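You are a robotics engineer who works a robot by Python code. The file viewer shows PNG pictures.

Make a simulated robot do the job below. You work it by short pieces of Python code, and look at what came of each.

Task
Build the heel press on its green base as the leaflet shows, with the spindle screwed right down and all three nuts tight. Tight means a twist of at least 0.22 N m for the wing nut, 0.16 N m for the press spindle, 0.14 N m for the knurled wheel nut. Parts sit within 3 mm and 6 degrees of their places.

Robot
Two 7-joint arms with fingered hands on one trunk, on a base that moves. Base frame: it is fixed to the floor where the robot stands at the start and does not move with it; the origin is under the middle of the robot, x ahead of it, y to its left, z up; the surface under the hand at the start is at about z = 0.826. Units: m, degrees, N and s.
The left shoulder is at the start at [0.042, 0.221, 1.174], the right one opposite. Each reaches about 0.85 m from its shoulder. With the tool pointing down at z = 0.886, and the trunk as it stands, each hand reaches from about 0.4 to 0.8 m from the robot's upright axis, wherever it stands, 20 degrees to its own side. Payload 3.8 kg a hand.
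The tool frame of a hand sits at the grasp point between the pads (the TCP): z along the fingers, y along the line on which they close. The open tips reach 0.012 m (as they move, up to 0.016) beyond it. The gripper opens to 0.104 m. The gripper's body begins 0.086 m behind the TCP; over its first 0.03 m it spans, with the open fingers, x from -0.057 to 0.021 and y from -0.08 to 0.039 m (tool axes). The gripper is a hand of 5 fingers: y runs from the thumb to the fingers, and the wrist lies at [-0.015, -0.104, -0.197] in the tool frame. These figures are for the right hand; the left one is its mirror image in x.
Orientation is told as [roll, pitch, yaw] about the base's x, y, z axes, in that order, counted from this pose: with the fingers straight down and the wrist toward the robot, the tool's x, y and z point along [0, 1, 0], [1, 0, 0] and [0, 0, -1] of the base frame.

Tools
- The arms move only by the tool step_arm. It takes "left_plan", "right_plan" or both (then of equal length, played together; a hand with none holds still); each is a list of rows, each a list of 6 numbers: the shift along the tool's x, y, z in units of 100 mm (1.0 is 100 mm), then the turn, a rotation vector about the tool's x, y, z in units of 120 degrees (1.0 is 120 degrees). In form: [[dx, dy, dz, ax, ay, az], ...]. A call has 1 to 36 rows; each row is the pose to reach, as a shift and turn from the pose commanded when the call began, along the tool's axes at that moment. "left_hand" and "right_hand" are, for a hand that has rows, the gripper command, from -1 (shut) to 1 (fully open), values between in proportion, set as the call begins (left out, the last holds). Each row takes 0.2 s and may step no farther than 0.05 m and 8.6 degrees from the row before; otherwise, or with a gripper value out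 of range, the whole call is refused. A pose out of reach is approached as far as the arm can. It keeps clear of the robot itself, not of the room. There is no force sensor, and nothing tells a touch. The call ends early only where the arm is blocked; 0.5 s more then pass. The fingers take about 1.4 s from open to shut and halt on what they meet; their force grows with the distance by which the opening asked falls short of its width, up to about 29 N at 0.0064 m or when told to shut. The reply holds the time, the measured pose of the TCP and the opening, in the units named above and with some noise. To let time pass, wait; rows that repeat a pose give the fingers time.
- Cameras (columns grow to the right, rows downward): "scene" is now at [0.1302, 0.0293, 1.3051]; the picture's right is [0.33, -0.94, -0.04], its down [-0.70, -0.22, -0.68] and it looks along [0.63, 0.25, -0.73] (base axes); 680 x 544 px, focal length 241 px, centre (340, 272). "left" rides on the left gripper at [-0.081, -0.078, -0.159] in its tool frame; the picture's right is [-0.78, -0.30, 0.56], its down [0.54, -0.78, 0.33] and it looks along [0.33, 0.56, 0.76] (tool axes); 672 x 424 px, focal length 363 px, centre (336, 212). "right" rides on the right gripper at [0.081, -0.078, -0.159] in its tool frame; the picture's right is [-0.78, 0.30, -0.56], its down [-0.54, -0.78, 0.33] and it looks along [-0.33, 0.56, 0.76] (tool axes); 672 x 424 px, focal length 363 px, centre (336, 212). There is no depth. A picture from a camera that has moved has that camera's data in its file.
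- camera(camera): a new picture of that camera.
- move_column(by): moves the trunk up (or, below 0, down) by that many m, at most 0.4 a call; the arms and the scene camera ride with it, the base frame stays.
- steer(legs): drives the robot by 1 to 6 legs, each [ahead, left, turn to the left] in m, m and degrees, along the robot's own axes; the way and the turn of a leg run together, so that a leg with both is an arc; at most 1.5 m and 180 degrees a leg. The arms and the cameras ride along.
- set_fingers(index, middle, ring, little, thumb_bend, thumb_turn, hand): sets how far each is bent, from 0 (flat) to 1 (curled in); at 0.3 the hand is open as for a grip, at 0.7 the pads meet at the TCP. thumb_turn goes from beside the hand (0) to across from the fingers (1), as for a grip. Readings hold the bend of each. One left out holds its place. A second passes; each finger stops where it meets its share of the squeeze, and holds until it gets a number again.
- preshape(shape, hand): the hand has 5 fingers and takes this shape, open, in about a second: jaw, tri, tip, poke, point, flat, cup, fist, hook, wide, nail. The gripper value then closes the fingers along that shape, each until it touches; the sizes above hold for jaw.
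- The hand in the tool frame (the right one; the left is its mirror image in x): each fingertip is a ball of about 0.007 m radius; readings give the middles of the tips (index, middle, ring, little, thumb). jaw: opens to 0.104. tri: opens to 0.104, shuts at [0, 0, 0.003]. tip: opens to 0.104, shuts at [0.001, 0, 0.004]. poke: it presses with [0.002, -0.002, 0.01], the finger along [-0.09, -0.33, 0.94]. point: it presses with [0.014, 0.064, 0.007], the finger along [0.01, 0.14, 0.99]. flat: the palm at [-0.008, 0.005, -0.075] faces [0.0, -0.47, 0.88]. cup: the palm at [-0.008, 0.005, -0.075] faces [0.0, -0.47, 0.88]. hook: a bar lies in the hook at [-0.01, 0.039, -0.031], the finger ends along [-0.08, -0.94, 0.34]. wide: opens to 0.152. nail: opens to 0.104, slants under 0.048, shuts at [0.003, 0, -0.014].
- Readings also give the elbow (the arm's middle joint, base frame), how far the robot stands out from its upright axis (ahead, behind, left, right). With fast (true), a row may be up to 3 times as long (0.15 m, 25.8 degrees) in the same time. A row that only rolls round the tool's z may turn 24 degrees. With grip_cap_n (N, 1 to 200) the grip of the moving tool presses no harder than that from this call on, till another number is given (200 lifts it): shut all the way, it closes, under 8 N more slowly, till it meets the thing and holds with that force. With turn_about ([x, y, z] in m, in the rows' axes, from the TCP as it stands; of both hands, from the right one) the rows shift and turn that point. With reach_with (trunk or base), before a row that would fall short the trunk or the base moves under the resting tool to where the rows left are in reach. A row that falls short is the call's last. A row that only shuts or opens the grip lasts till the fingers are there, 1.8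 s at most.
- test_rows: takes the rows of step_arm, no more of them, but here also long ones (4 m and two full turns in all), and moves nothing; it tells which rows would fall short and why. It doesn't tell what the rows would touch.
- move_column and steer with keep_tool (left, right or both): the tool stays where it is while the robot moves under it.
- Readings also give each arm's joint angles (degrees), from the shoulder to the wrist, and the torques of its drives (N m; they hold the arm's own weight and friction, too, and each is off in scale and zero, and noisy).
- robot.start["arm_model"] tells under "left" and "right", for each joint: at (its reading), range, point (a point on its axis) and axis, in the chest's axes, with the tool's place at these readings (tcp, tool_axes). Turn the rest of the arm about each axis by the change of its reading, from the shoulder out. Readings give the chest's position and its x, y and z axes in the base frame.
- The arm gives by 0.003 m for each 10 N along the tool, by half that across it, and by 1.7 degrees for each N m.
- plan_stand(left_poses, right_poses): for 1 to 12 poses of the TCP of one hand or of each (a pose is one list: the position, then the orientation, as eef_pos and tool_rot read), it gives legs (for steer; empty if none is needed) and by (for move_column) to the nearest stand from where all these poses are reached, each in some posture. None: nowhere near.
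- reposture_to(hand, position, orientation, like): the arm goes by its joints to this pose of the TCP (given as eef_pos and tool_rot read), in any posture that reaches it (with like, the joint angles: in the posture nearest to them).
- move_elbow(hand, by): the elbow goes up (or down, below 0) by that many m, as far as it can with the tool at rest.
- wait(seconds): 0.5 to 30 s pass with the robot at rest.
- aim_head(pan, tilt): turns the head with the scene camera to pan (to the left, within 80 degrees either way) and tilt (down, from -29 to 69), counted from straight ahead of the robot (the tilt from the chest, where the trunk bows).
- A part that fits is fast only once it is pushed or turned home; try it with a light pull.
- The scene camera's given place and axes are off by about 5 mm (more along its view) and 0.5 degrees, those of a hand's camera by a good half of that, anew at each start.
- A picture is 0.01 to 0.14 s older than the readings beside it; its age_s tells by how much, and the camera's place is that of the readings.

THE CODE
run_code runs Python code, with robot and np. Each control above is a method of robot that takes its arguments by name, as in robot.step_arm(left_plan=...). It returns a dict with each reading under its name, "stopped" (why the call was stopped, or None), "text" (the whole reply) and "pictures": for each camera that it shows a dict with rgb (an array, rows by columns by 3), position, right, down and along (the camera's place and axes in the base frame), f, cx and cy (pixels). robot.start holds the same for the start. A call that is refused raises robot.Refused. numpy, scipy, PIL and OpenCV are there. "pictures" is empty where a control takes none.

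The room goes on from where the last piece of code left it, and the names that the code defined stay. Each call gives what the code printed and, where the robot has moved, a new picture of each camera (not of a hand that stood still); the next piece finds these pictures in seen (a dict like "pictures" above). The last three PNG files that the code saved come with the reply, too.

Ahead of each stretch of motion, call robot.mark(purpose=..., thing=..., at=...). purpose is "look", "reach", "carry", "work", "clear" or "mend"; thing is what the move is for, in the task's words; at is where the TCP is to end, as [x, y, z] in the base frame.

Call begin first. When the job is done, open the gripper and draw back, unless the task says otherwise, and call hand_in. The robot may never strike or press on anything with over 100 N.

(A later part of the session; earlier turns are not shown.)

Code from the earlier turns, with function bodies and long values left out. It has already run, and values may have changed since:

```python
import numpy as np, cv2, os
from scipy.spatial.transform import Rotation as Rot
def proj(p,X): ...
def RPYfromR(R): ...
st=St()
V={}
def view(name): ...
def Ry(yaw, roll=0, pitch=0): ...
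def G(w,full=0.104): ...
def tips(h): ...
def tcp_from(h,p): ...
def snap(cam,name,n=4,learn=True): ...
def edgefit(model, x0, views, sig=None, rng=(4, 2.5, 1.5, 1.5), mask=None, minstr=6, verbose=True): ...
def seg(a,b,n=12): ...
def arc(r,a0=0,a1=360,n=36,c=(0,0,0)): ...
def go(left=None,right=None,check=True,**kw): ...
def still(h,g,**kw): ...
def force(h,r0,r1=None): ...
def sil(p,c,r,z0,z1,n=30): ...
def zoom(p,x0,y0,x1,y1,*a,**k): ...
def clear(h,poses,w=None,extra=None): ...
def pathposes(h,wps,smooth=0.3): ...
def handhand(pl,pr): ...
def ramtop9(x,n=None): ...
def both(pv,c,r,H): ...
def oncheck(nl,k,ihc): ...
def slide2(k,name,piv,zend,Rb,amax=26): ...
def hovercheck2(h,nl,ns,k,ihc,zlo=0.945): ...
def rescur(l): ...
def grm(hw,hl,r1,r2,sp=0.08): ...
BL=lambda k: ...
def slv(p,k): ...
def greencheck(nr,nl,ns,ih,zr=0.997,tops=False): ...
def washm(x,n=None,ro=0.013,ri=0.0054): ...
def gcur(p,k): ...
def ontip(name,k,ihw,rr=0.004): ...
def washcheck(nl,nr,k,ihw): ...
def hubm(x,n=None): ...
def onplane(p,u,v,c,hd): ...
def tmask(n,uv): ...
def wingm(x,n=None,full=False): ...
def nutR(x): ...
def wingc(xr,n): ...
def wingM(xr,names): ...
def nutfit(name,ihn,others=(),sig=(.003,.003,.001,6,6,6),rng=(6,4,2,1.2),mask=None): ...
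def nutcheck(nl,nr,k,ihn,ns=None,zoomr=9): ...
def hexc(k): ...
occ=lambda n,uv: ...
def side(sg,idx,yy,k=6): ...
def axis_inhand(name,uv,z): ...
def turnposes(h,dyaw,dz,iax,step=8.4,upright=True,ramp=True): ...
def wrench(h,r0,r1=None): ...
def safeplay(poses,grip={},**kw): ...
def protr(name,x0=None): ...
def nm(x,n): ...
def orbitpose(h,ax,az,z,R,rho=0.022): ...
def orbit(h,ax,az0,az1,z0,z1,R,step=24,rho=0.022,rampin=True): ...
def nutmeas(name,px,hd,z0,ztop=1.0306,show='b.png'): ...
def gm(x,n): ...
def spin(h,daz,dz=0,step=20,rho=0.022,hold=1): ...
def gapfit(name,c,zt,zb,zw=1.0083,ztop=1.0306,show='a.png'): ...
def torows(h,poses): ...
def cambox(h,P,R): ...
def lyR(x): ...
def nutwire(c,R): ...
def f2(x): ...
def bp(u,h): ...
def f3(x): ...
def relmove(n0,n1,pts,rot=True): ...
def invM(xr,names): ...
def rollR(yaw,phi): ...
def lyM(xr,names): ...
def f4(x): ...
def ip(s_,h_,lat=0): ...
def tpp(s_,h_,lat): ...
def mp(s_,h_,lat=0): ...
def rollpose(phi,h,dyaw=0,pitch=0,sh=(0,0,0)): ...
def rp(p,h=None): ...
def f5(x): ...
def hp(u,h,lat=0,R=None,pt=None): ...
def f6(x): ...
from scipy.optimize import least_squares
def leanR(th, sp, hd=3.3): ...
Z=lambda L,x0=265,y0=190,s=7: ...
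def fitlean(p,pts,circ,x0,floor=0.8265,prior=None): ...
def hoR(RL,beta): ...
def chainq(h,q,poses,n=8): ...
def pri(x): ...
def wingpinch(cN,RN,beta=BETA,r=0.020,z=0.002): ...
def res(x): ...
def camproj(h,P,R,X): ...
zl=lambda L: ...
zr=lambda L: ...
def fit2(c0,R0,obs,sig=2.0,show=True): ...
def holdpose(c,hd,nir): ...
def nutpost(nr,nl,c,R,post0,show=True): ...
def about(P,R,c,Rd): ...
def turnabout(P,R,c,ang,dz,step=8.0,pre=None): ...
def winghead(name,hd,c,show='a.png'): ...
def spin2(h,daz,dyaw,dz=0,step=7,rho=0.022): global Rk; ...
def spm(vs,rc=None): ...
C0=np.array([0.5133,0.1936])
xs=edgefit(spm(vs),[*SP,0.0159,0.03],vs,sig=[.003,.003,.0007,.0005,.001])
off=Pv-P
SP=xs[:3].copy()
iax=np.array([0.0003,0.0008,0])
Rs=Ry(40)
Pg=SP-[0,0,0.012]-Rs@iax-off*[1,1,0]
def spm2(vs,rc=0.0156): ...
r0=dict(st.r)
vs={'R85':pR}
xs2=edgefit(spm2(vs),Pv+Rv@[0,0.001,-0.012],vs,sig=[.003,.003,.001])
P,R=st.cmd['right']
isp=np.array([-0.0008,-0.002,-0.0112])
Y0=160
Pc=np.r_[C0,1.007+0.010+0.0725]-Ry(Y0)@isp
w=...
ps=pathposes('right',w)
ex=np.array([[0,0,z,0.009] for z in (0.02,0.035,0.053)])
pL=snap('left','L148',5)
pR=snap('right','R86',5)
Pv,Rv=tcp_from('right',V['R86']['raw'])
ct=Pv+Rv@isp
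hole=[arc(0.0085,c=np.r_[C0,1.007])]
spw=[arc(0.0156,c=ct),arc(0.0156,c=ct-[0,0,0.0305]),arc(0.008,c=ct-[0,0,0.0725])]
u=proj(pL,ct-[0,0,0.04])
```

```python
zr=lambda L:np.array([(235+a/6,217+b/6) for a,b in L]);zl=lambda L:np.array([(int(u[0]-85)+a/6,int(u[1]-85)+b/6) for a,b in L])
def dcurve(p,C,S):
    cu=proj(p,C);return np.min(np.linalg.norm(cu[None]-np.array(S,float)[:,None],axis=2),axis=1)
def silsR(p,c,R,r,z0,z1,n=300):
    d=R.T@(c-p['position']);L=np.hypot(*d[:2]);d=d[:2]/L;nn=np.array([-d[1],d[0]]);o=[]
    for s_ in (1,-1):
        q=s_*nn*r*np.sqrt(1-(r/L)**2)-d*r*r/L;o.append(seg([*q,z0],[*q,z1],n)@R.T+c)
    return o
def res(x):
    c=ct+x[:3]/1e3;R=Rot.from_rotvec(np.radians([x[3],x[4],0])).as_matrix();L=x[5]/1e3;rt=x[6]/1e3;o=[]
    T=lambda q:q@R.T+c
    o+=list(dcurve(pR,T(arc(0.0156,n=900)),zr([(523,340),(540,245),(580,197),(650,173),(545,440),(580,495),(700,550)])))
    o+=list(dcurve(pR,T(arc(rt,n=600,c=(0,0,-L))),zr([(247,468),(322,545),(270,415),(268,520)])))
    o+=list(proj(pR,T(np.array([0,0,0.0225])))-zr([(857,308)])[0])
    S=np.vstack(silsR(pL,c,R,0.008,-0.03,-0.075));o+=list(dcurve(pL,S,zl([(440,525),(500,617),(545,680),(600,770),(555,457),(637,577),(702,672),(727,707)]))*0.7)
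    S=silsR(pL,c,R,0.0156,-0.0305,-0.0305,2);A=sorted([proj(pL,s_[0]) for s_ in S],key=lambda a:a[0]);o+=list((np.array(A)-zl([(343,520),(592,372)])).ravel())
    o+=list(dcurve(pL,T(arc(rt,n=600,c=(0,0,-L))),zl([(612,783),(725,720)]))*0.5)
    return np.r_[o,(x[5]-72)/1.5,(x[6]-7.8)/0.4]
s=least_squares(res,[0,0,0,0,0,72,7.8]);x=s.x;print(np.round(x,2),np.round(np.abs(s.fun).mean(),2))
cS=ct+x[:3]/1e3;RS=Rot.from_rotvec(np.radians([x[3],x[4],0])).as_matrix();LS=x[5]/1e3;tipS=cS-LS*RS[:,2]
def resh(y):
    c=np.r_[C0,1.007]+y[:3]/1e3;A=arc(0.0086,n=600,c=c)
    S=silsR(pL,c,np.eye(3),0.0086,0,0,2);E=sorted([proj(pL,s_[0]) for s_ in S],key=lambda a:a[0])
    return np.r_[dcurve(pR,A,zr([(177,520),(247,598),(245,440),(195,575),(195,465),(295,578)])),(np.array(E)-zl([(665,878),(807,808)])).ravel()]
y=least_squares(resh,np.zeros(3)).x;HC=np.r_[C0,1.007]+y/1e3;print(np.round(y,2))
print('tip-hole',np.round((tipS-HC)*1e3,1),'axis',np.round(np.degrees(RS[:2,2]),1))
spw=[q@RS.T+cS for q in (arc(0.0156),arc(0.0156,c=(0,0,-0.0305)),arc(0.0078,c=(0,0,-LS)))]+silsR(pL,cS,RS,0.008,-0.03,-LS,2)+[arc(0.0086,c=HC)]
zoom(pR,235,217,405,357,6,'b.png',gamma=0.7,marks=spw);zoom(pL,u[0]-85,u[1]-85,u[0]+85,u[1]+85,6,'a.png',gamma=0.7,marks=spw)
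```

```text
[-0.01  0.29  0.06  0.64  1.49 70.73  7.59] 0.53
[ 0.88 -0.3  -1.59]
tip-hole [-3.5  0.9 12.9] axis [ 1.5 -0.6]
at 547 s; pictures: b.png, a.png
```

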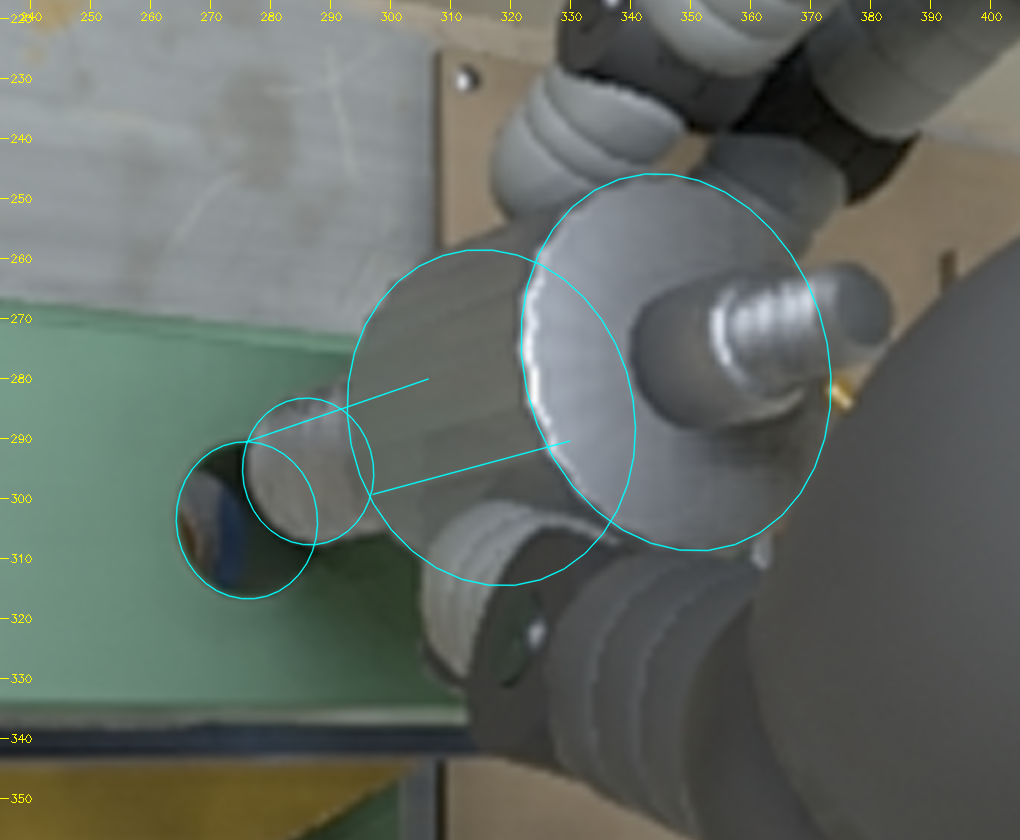

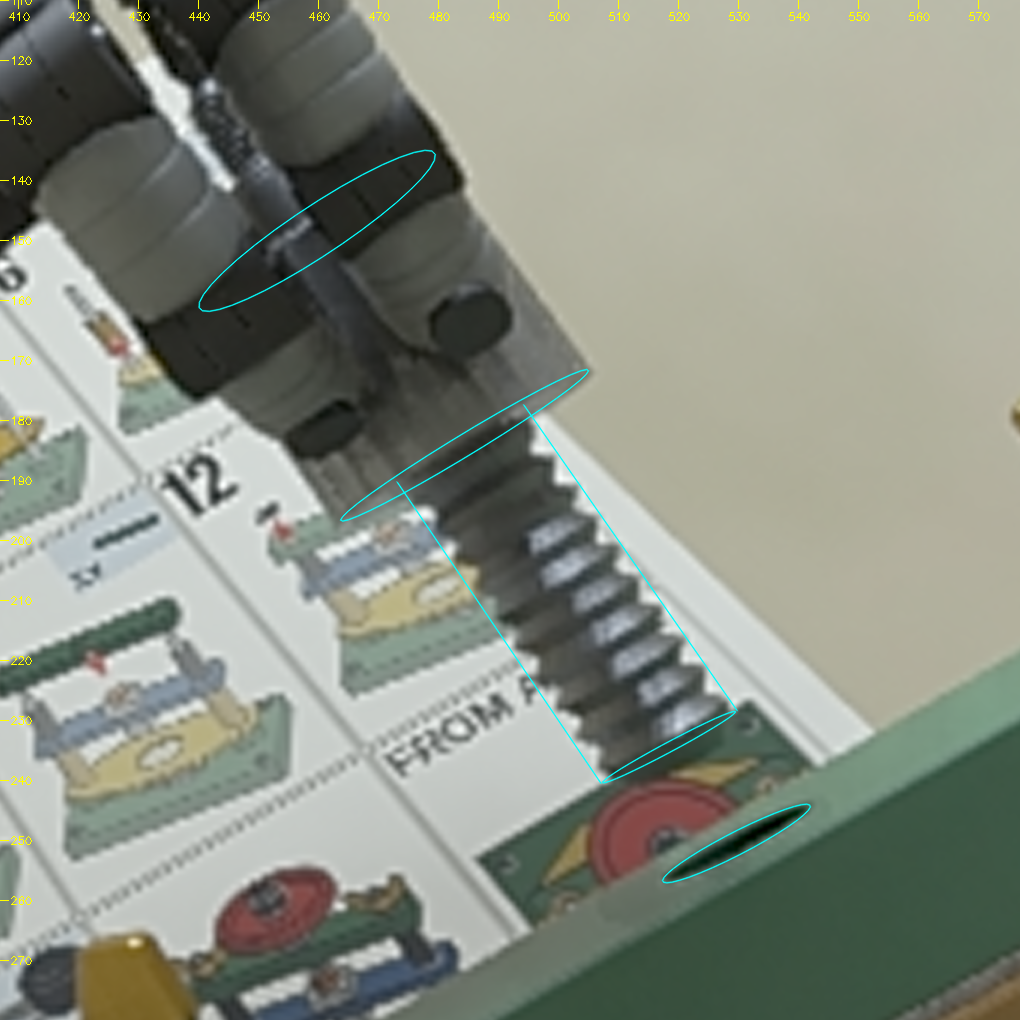

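```python
Pv,Rv=tcp_from('right',V['R86']['raw']);isS=(Rv.T@(cS-Pv),Rv.T@RS)
P,R=st.cmd['right'];Rd=Rot.from_rotvec(np.cross(RS[:,2],[0,0,1])).as_matrix()
tipc=P+R@(isS[0]-LS*isS[1][:,2])
P1,R1=about(P,R,tipc,Rd);P1=P1+(HC-tipS)+[0,0,0.0025]
go(right=[(P1,R1,0.02)]);r0=dict(st.r)
pL=snap('left','L149',5);pR=snap('right','R87',5)
Pv,Rv=tcp_from('right',V['R87']['raw']);cS=Pv+Rv@isS[0];RS=Rv@isS[1];tipS=cS-LS*RS[:,2]
print('tip-hole',np.round((tipS-HC)*1e3,1),'axis',np.round(np.degrees(RS[:2,2]),1))
spw=[q@RS.T+cS for q in (arc(0.0156),arc(0.0156,c=(0,0,-0.0305)),arc(0.0076,c=(0,0,-LS)))]+silsR(pL,cS,RS,0.008,-0.03,-LS,2)+[arc(0.0086,c=HC)]
zoom(pR,255,265,325,335,14,'b.png',gamma=0.6,marks=spw[:3]+spw[-1:]);zoom(pL,475,190,560,275,12,'a.png',gamma=0.7,marks=spw)
```

```text
t=548.6 stopped=None
 right pos [0.5133 0.1936 1.0684] rot [0.1, 1.7, 159.9] w 0.0205 err(mm) [0.2 0.3 0.5] (deg) [-0.  -0.1 -0.1]
   q [90.4, -5.2, -95.6, 42.6, 128.6, -90.7, -98.5] tq [27.69, 0.84, 8.69, -0.04, 1.2, 0.05, 0.18] elbow [0.4358, -0.1059, 1.291]
 TEXT: ["right joints allow a turn about the tool's z of: [230.0, -10.0]"]
tip-hole [1.5 0.5 4.4] axis [-0.  -0.1]
at 549 s; pictures: scene, right, b.png, a.png
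```

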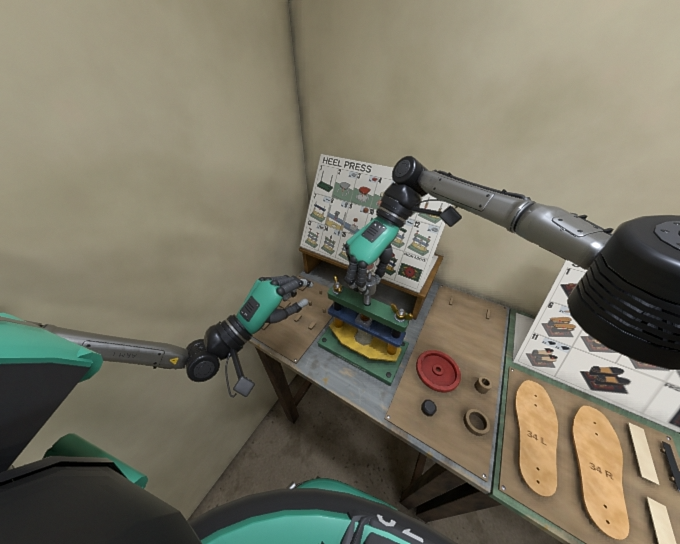

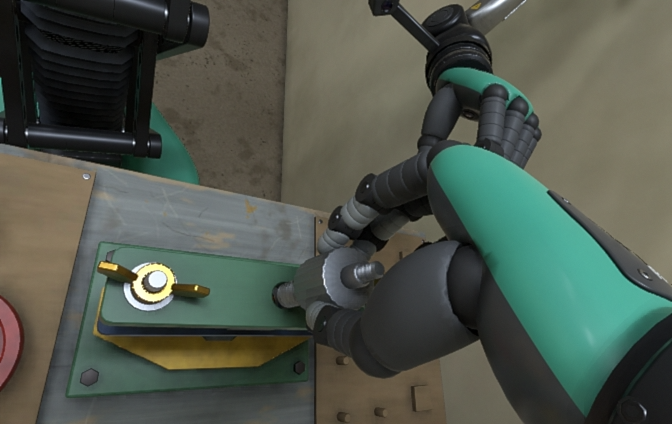

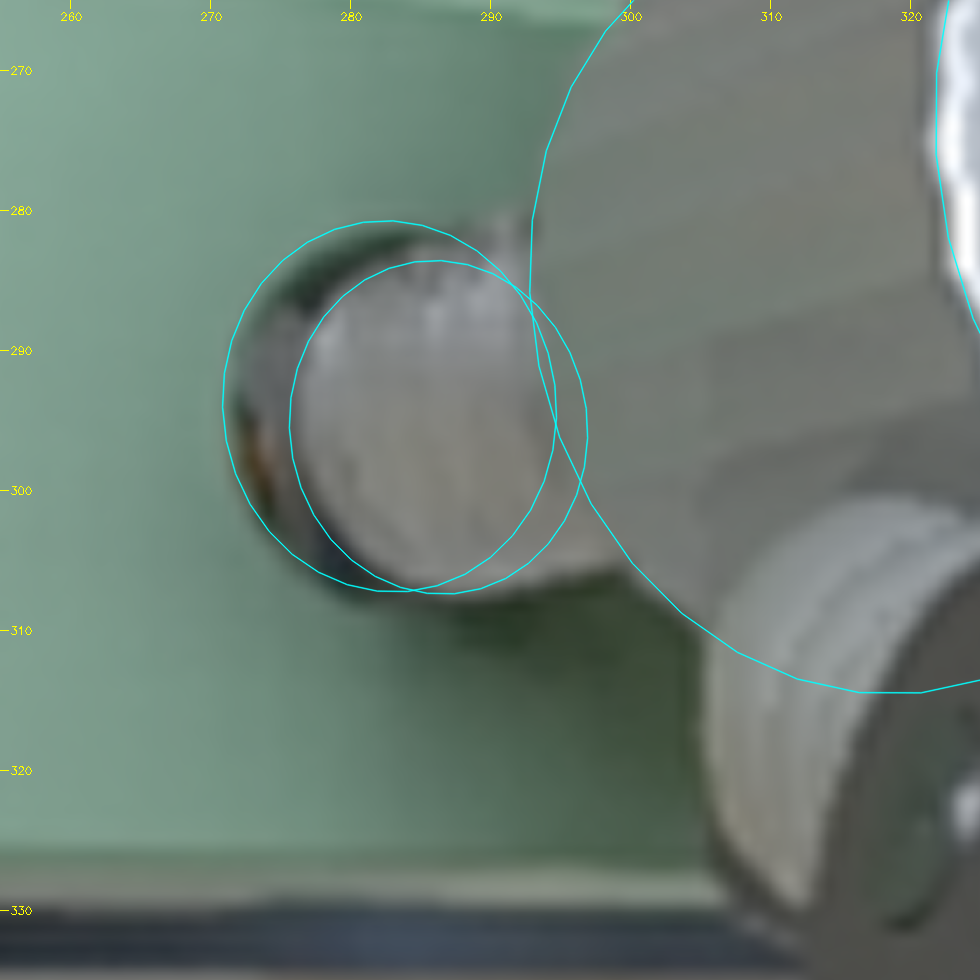

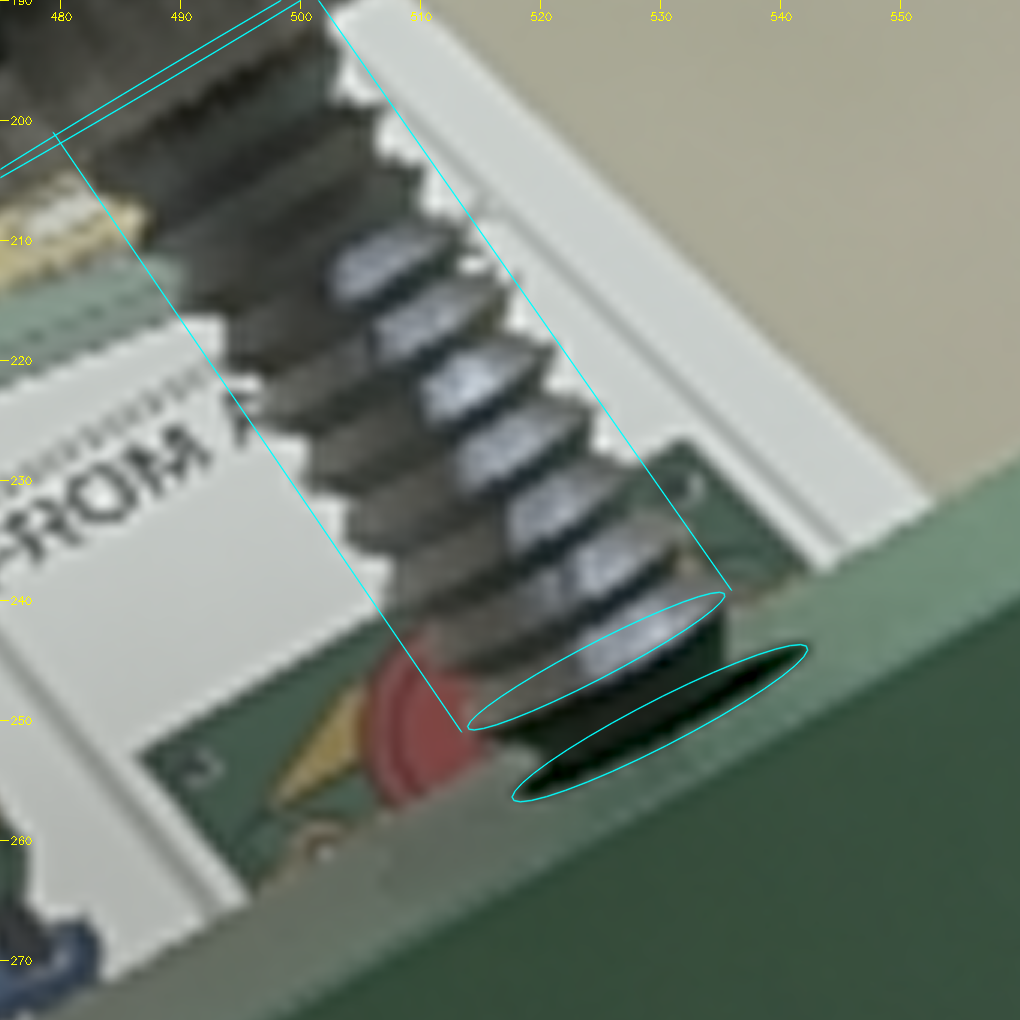

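```python
P,R=st.cmd['right'];d=np.array([-0.0007,-0.0006,0])
go(right=[(P+d-[0,0,0.001],None,0.008),(P+d-[0,0,0.013],None,0.018)],quiet=True)
print(force('right',r0),np.round((np.array(st.r['right_eef_pos'])-st.cmd['right'][0])*1e3,1))
def spz(name,z0,show='a.png'):
    # collar bottom height over the bar from the left camera
    l=view(name)
    def m(x,n):
        c=np.r_[HC[:2]+np.array(x[:2])/1e3,HC[2]+x[2]/1e3];cam=l['position']-c;az=np.degrees(np.arctan2(cam[1],cam[0]))
        return sil(l,c,0.0156,c[2]+0.001,c[2]+0.007,6)+[arc(0.0156,az-85,az-38,8,c=c),arc(0.0156,az+38,az+85,8,c=c)]
    x=edgefit(m,[0,0,z0],{name:l},sig=[.7,.7,5],rng=(4,2.5,1.5),verbose=False)
    zoom(l,440,150,580,290,7,show,gamma=0.7,marks=m(x,name)+[arc(0.0086,c=HC)]);print(name,'collar over bar',np.round(x,1));return x[2]
pL=snap('left','L150',4);g=spz('L150',31.5)
```

```text
[ 1.  -0.1  0.6] [-0.2  0.4 -0.4]
L150 collar over bar [-0.9  0.2 29.4]
at 550 s; pictures: scene, right, a.png
```

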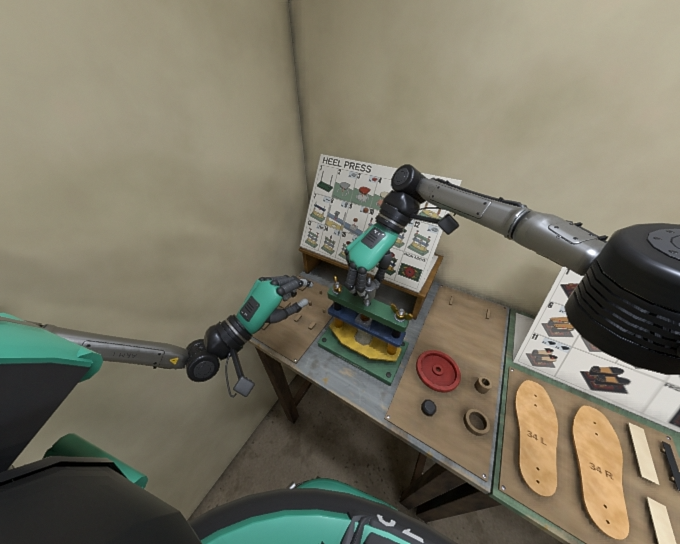

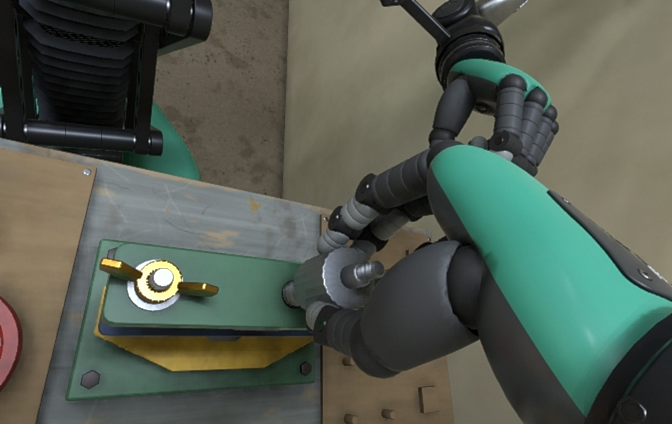

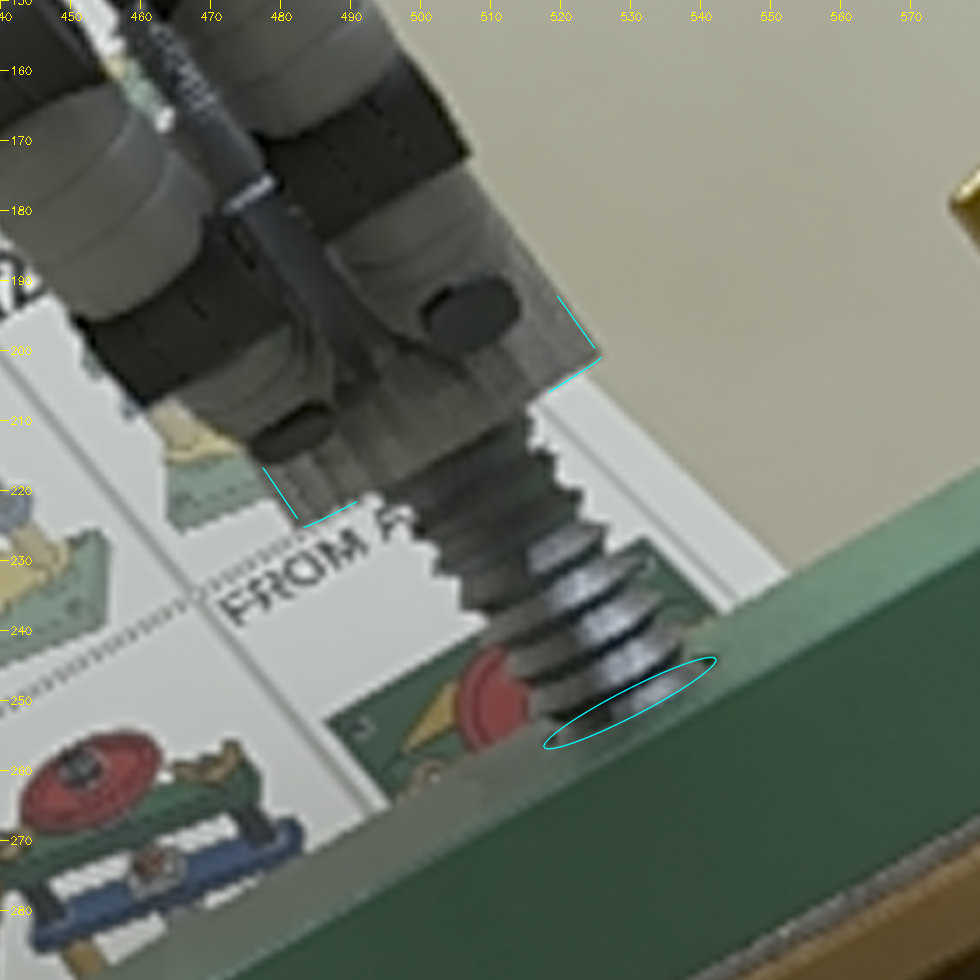

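```python
for k,dz in enumerate((0.012,0.005,0.004,0.004)):
    P,R=st.cmd['right'];go(right=[(P-[0,0,dz],None,0.02)],quiet=True)
    F=force('right',r0);print(F,np.round((np.array(st.r['right_eef_pos'])-st.cmd['right'][0])*1e3,1))
    pL=snap('left','L151',3);g1=spz('L151',g-dz*1e3+1);moved=g-g1;g=g1
    if F[2]>4.5 or moved<dz*1e3-1.5:break
tips('right')
```

```text
[ 1.  -0.1 -0.2] [ 0.4 -0.7 -0.4]
L151 collar over bar [-1.   0.1 17.9]
[ 3.8  0.6 10.9] [ 0.  -0.1  2.5]
L151 collar over bar [-0.9 -0.4 13. ]
right tri w 0.0204 bend [0.62, 0.62, 1.0, 1.0, 0.59, 1.0] tips [[0.0081, 0.0168, 0.0034], [-0.0103, 0.0178, 0.0036], [-0.0253, -0.0038, -0.0654], [-0.0376, -0.0064, -0.0698], [-0.0004, -0.0209, 0.0029]]
at 553 s; pictures: scene, right, a.png
```

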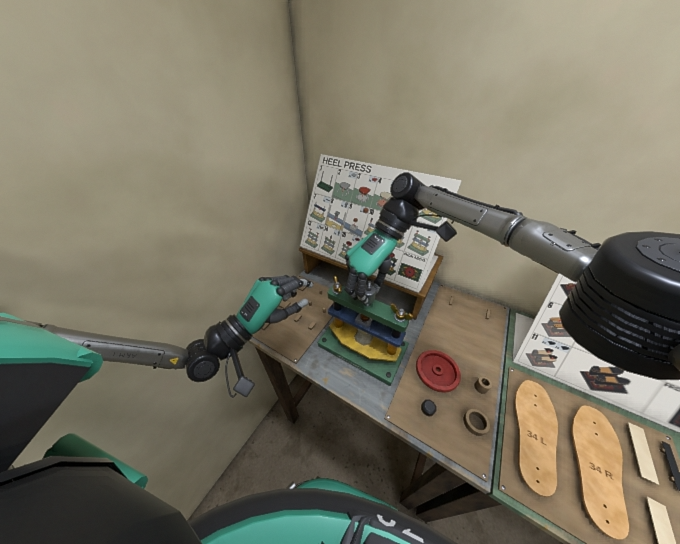

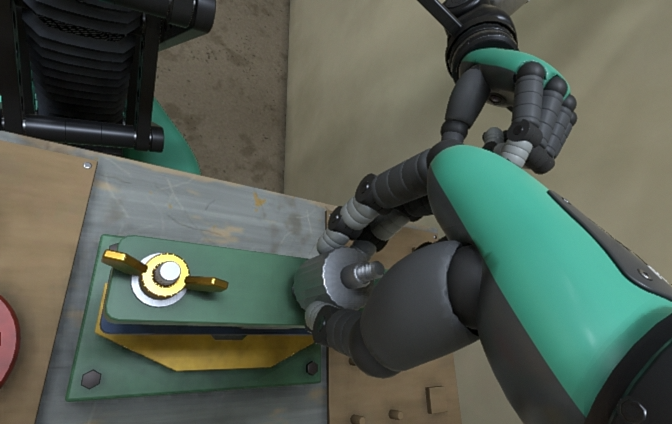

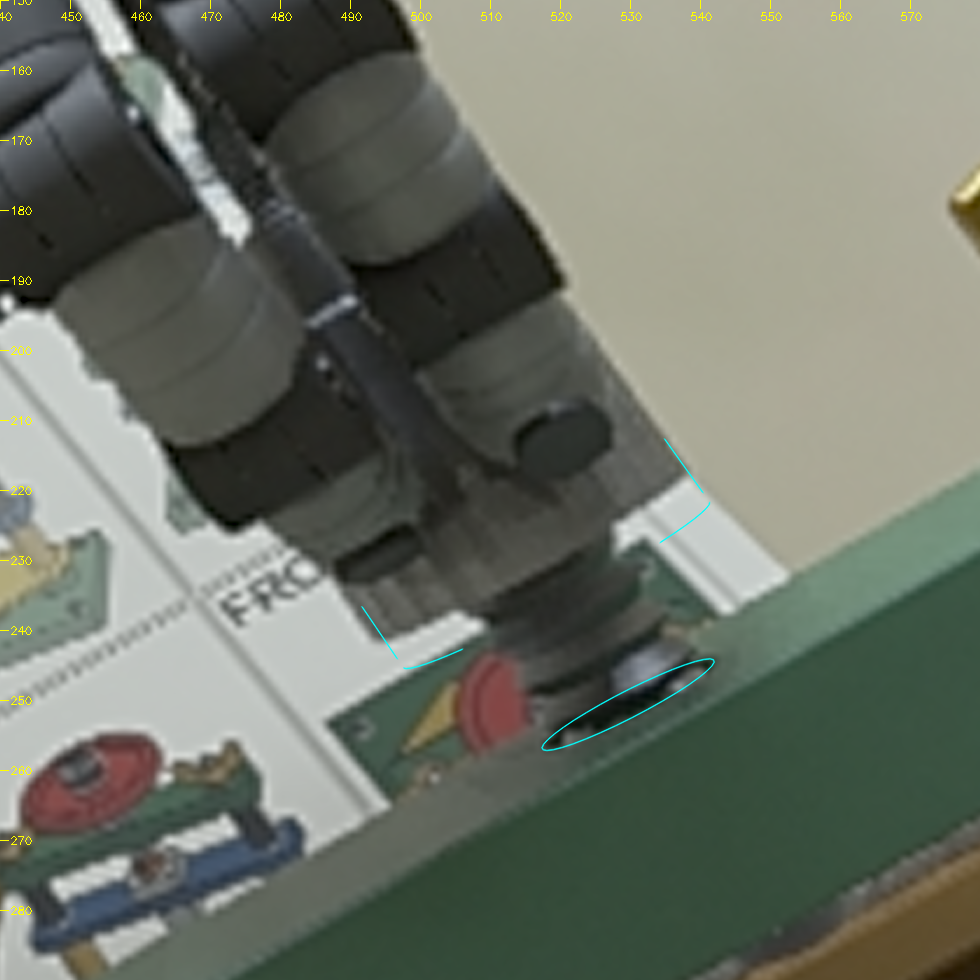

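```python
P,R=st.cmd['right'];cax=P+R@isS[0];print(np.round(cax,4),np.round(HC,4))
cax2=cax.copy()
ps=turnabout(P,R,cax,-220,-0.0005,step=8.4)
clear('right',ps[::3]);handhand([st.cmd['left']]*len(ps[::3]),ps[::3])
robot.mark(purpose='work',thing='press spindle',at=list(map(float,ps[-1][0])))
safeplay({'right':ps});tips('right');print(force('right',r0))
pL=snap('left','L152',4);g=spz('L152',14)
```

```text
[0.5142 0.1932 1.0492] [0.5142 0.1933 1.0054]
right clear mm (row,pt) {'postL': (41, 0, 16), 'postR': (41, 3, 21), 'blue': (85, 9, 6), 'shelf': (155, 7, 0), 'leaflet': (142, 4, 16), 'green': (19, 9, 6), 'yellow': (156, 9, 6), 'base': (182, 9, 6)}
hand-hand [62. 67. 66. 73. 87. 81. 65. 67. 59. 59.]
t=558.6 stopped=None
 right pos [0.516  0.1937 1.0376] rot [0.0, 1.5, -60.1] w 0.0193 err(mm) [0.  1.3 0.2] (deg) [-0.1  0.  -0.1]
   q [85.9, -16.7, -95.0, 54.3, 67.2, -113.4, 142.9] tq [22.25, 1.17, 6.55, -0.33, -0.45, -1.33, 0.17] elbow [0.4046, -0.0532, 1.273]
 TEXT: ["right joints allow a turn about the tool's z of: [10.0, -230.0]"]
right tri w 0.0193 bend [0.64, 0.62, 1.0, 1.0, 0.58, 1.0] tips [[0.0092, 0.0144, 0.0044], [-0.0079, 0.0174, 0.0036], [-0.0253, -0.0038, -0.0654], [-0.0376, -0.0064, -0.0698], [0.0002, -0.0223, 0.003]]
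[-4.1  6.9  3.4]
L152 collar over bar [-0.7  0.  11.9]
at 559 s; pictures: scene, right, a.png
```

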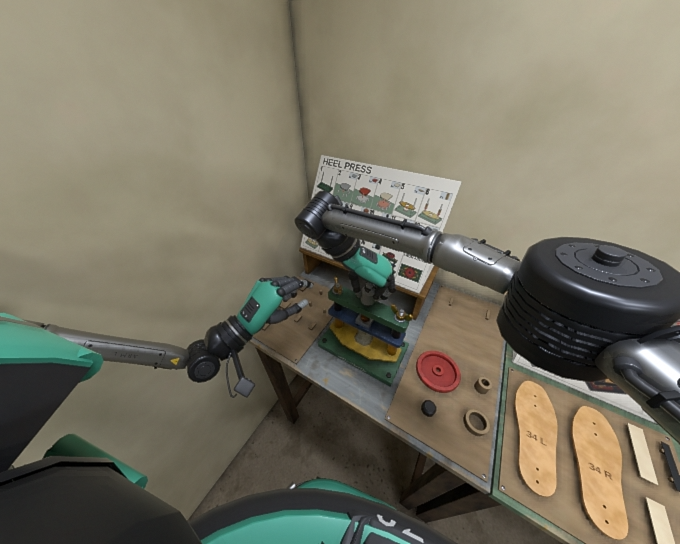

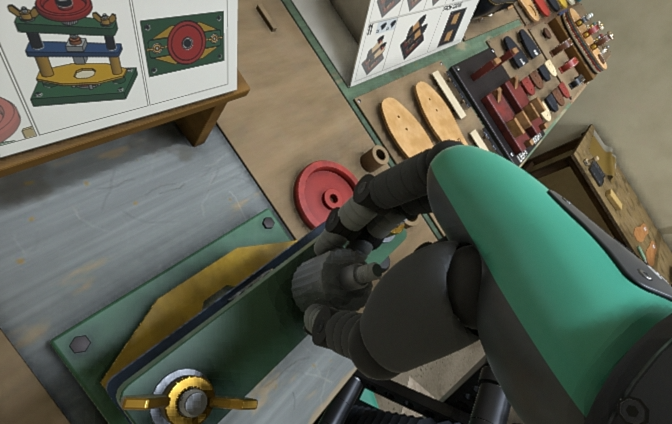

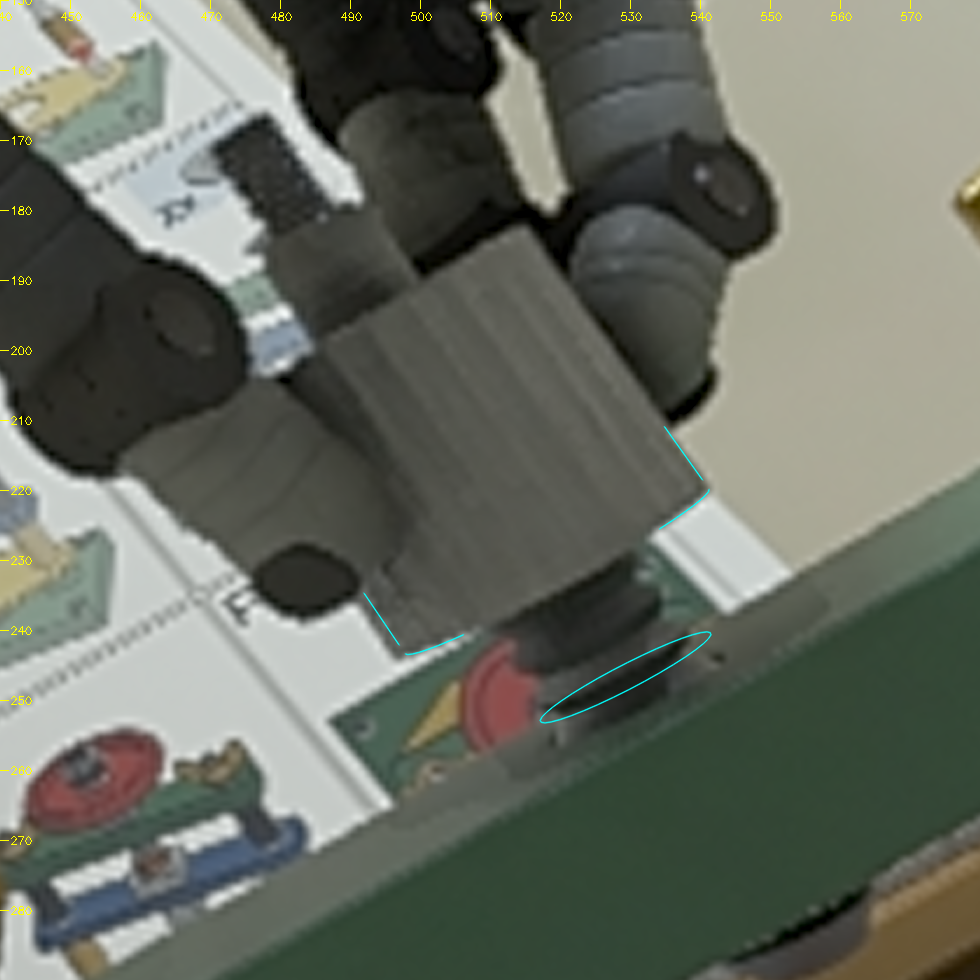

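```python
print(st.r['t'],st.r['right_eef_pos'],st.r['right_tool_rot'],st.r['right_width'],np.round(st.cmd['right'][0],4),np.round(RPYfromR(st.cmd['right'][1]),1))
LREF=dict(view('L150'))
def lfix(name):
    # the left hand rests: keep one camera pose and line the picture up on the fixed wing nut and bar
    a=cv2.cvtColor(np.asarray(LREF['rgb'],np.float32),cv2.COLOR_RGB2GRAY);im=np.asarray(view(name)['rgb'],np.float32);b=cv2.cvtColor(im,cv2.COLOR_RGB2GRAY)
    sl=(slice(262,340),slice(385,520));W=np.eye(2,3,dtype=np.float32)
    try: _,W=cv2.findTransformECC(a[sl],b[sl],W,cv2.MOTION_TRANSLATION,(3,60,1e-5),None,3)
    except Exception as ex: print('no align')
    p=dict(LREF);p['rgb']=cv2.warpAffine(im,W,(672,424),flags=cv2.INTER_CUBIC|cv2.WARP_INVERSE_MAP,borderMode=cv2.BORDER_REPLICATE);return p,W[:,2]
def spz(name,z0,show='a.png'):
    l,sh=lfix(name)
    def m(x,n):
        c=np.r_[HC[:2]+np.array(x[:2])/1e3,HC[2]+x[2]/1e3];cam=l['position']-c;az=np.degrees(np.arctan2(cam[1],cam[0]))
        return sil(l,c,0.0156,c[2]+0.001,c[2]+0.007,6)+[arc(0.0156,az-85,az-38,8,c=c),arc(0.0156,az+38,az+85,8,c=c)]
    x=edgefit(m,[-0.8,0,z0],{name:l},sig=[.5,.5,5],rng=(3,2,1.2),verbose=False)
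    zoom(l,455,165,575,285,8,show,gamma=0.7,marks=m(x,name)+[arc(0.0086,c=HC)]);print(name,'shift',np.round(sh,1),'collar over bar',np.round(x,1));return x[2]
spz('L151',16,'b.png');g=spz('L152',13.6)
pR=snap('right','R88',4);vs={'R88':pR};Pv,Rv=tcp_from('right',V['R88']['raw'])
xs2=edgefit(spm2(vs),Pv+Rv@[-0.0008,-0.003,-0.0112],vs,sig=[.003,.003,.001]);print('collar top in tool',np.round(Rv.T@(xs2-Pv),4),np.round(xs2,4))
zoom(pR,265,217,405,337,7,'c.png',gamma=0.7,marks=spm2(vs)(xs2,'R88'))
```

```text
558.6 [0.516, 0.1937, 1.0376] [0.0, 1.5, -60.1] 0.0193 [0.516  0.1924 1.0374] [  0.1   1.6 -60. ]
L151 shift [0.1 0.2] collar over bar [-1.3  0.3 16.4]
L152 shift [ 0.6 -0.3] collar over bar [-1.3 -0.2 14.2]
fit [0.5123 0.1949 1.0523] n {'R88': 40} med 0.38
collar top in tool [-0.0003 -0.004  -0.0127] [0.5123 0.1949 1.0523]
at 559 s; pictures: b.png, a.png, c.png
```

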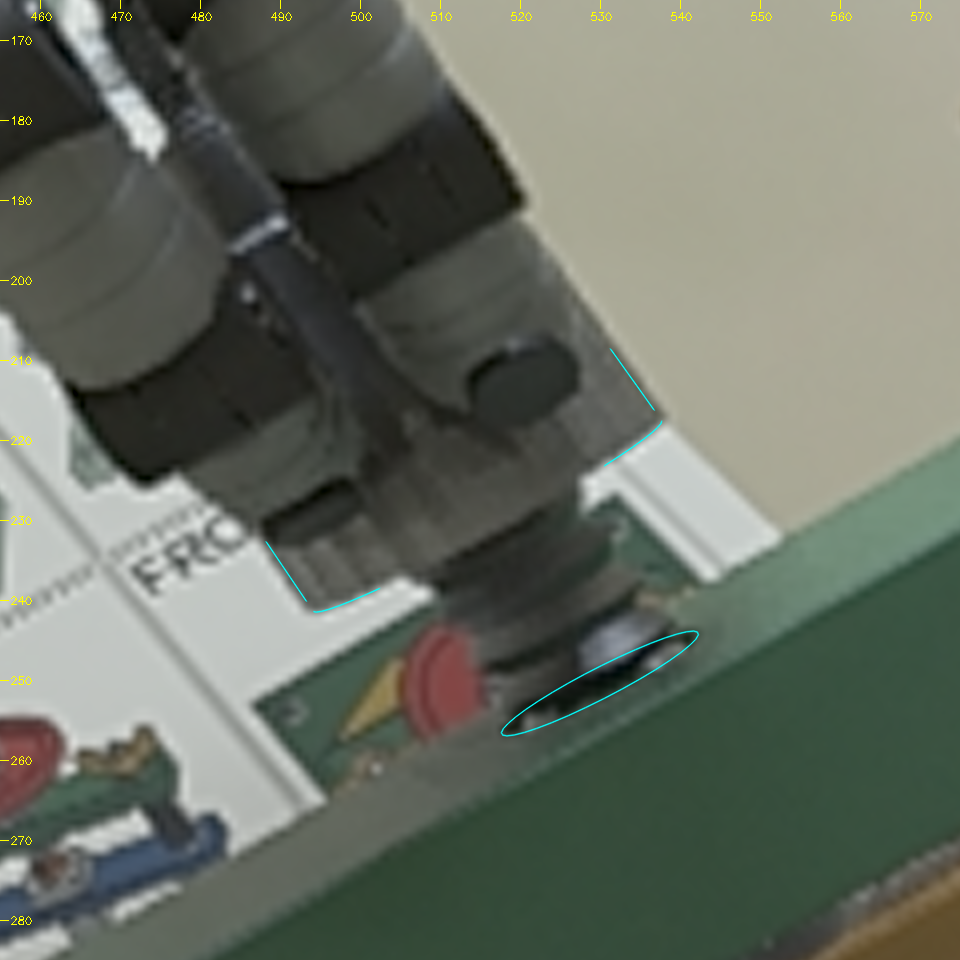

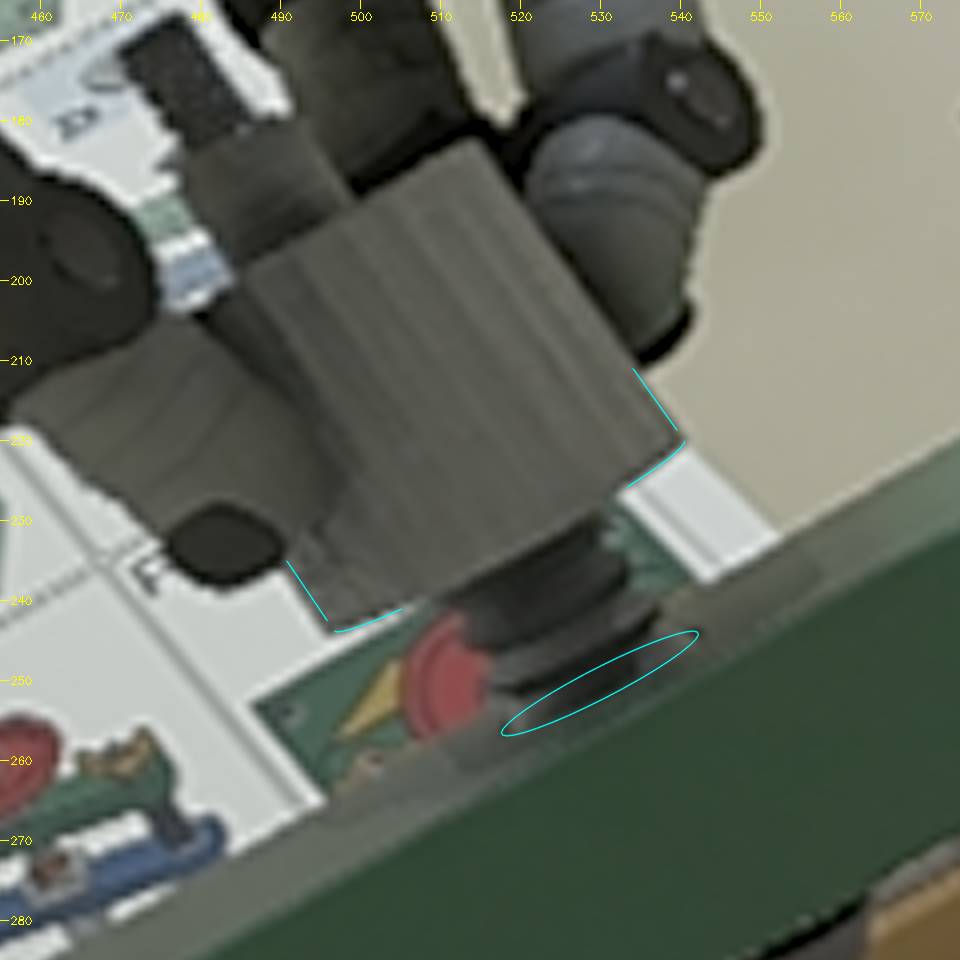

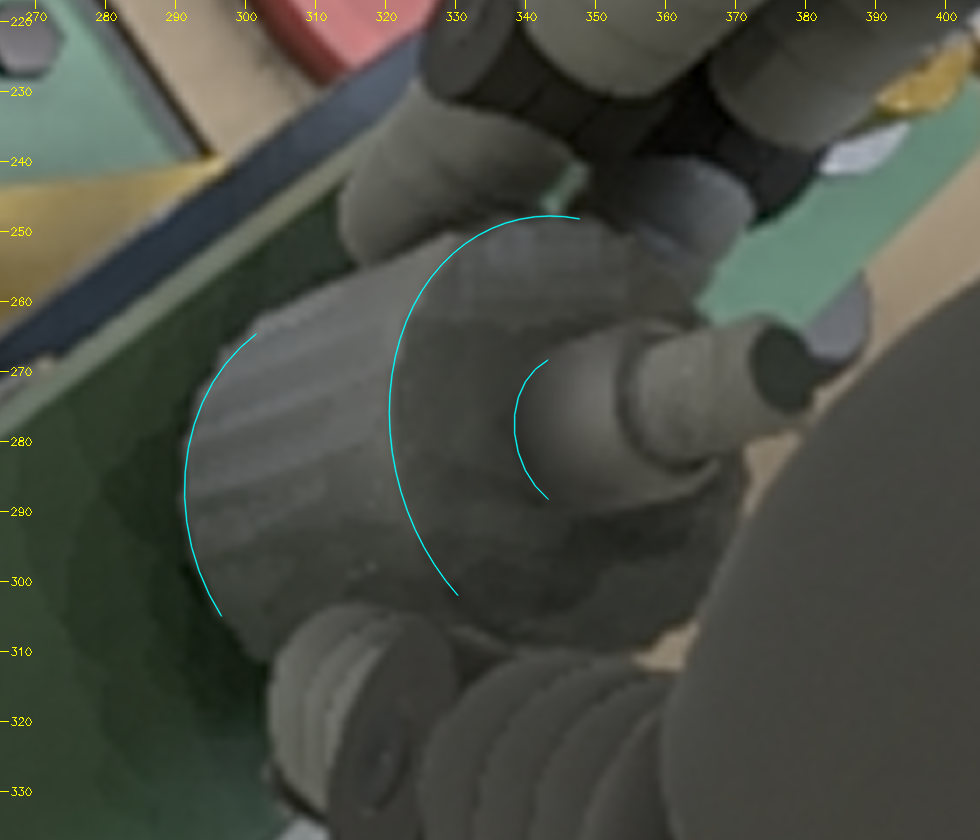

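```python
AXS=np.array([0.5135,0.1935]);YA,YB_=163,-62
def rollposes(y0,y1,z0,z1,step,c=None):
    c=AXS if c is None else c
    n=int(np.ceil(abs(y1-y0)/step))+1;w=np.ones(n);w[0]=w[-1]=0.5;uu=np.cumsum(w)/w.sum()
    return [(np.r_[c,z0+(z1-z0)*k],Ry(y0+(y1-y0)*k)) for k in uu]
def rewind(y1,z1,w=0.046,step=20,c=None):
    c=AXS if c is None else c
    P,R=st.cmd['right'];y0=RPYfromR(R)[2]
    ps=[(P,R),(np.r_[c,z1],Ry(y0+4))]+rollposes(y0+4,y1,z1,z1,step,c)
    return safeplay({'right':ps},{'right':G(w)},quiet=True)
def stroke(y1,pitch,step=16,cap=24,c=None):
    P,R=st.cmd['right'];y0=RPYfromR(R)[2]
    ps=[(P,R)]+rollposes(y0,y1,P[2],P[2]+pitch*(y1-y0)/360,step,c)
    return safeplay({'right':ps},{'right':-1},quiet=True,grip_cap_n=cap)
robot.mark(purpose='work',thing='press spindle',at=[0.5135,0.1935,1.035])
rewind(YA,1.0376);print(st.r['t'],st.r['right_eef_pos'],st.r['right_joint angles']);tips('right')
pR=snap('right','R89',3);vs={'R89':pR};Pv,Rv=tcp_from('right',V['R89']['raw'])
xs2=edgefit(spm2(vs),Pv+Rv@[0,0,-0.0125],vs,sig=[.003,.003,.001]);print('collar top in tool',np.round(Rv.T@(xs2-Pv),4),np.round(xs2,4))
zoom(pR,265,217,405,337,7,'c.png',gamma=0.7,marks=spm2(vs)(xs2,'R89'))
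stroke(YB_,0.004);print(st.r['t'],st.r['right_eef_pos'],st.r['right_joint angles']);tips('right')
pL=snap('left','L153',4);g=spz('L153',g-2.4)
```

```text
563.1 [0.5131, 0.1929, 1.0386] [83.3, -8.8, -86.7, 35.1, 117.8, -95.5, -103.9]
right tri w 0.0463 bend [0.53, 0.52, 0.95, 0.96, 0.52, 1.0] tips [[0.0077, 0.0296, 0.0038], [-0.0089, 0.0306, 0.0044], [-0.0254, -0.0077, -0.0562], [-0.0353, -0.0082, -0.0617], [-0.0003, -0.032, 0.0031]]
fit [0.5145 0.192  1.0514] n {'R89': 53} med 0.14
collar top in tool [-0.0007 -0.0016 -0.0123] [0.5145 0.192  1.0514]
568.0 [0.5138, 0.1947, 1.0348] [85.0, -19.1, -94.3, 50.6, 65.7, -115.3, 143.4]
right tri w 0.0213 bend [0.63, 0.62, 1.0, 1.0, 0.59, 1.0] tips [[0.0081, 0.0163, 0.0035], [-0.0102, 0.0168, 0.0039], [-0.0256, -0.0041, -0.0654], [-0.0366, -0.0054, -0.0717], [0.001, -0.021, 0.0029]]
L153 shift [-0.3 -1.6] collar over bar [-1.3 -0.2 11.9]
at 568 s; pictures: scene, right, c.png, a.png
```

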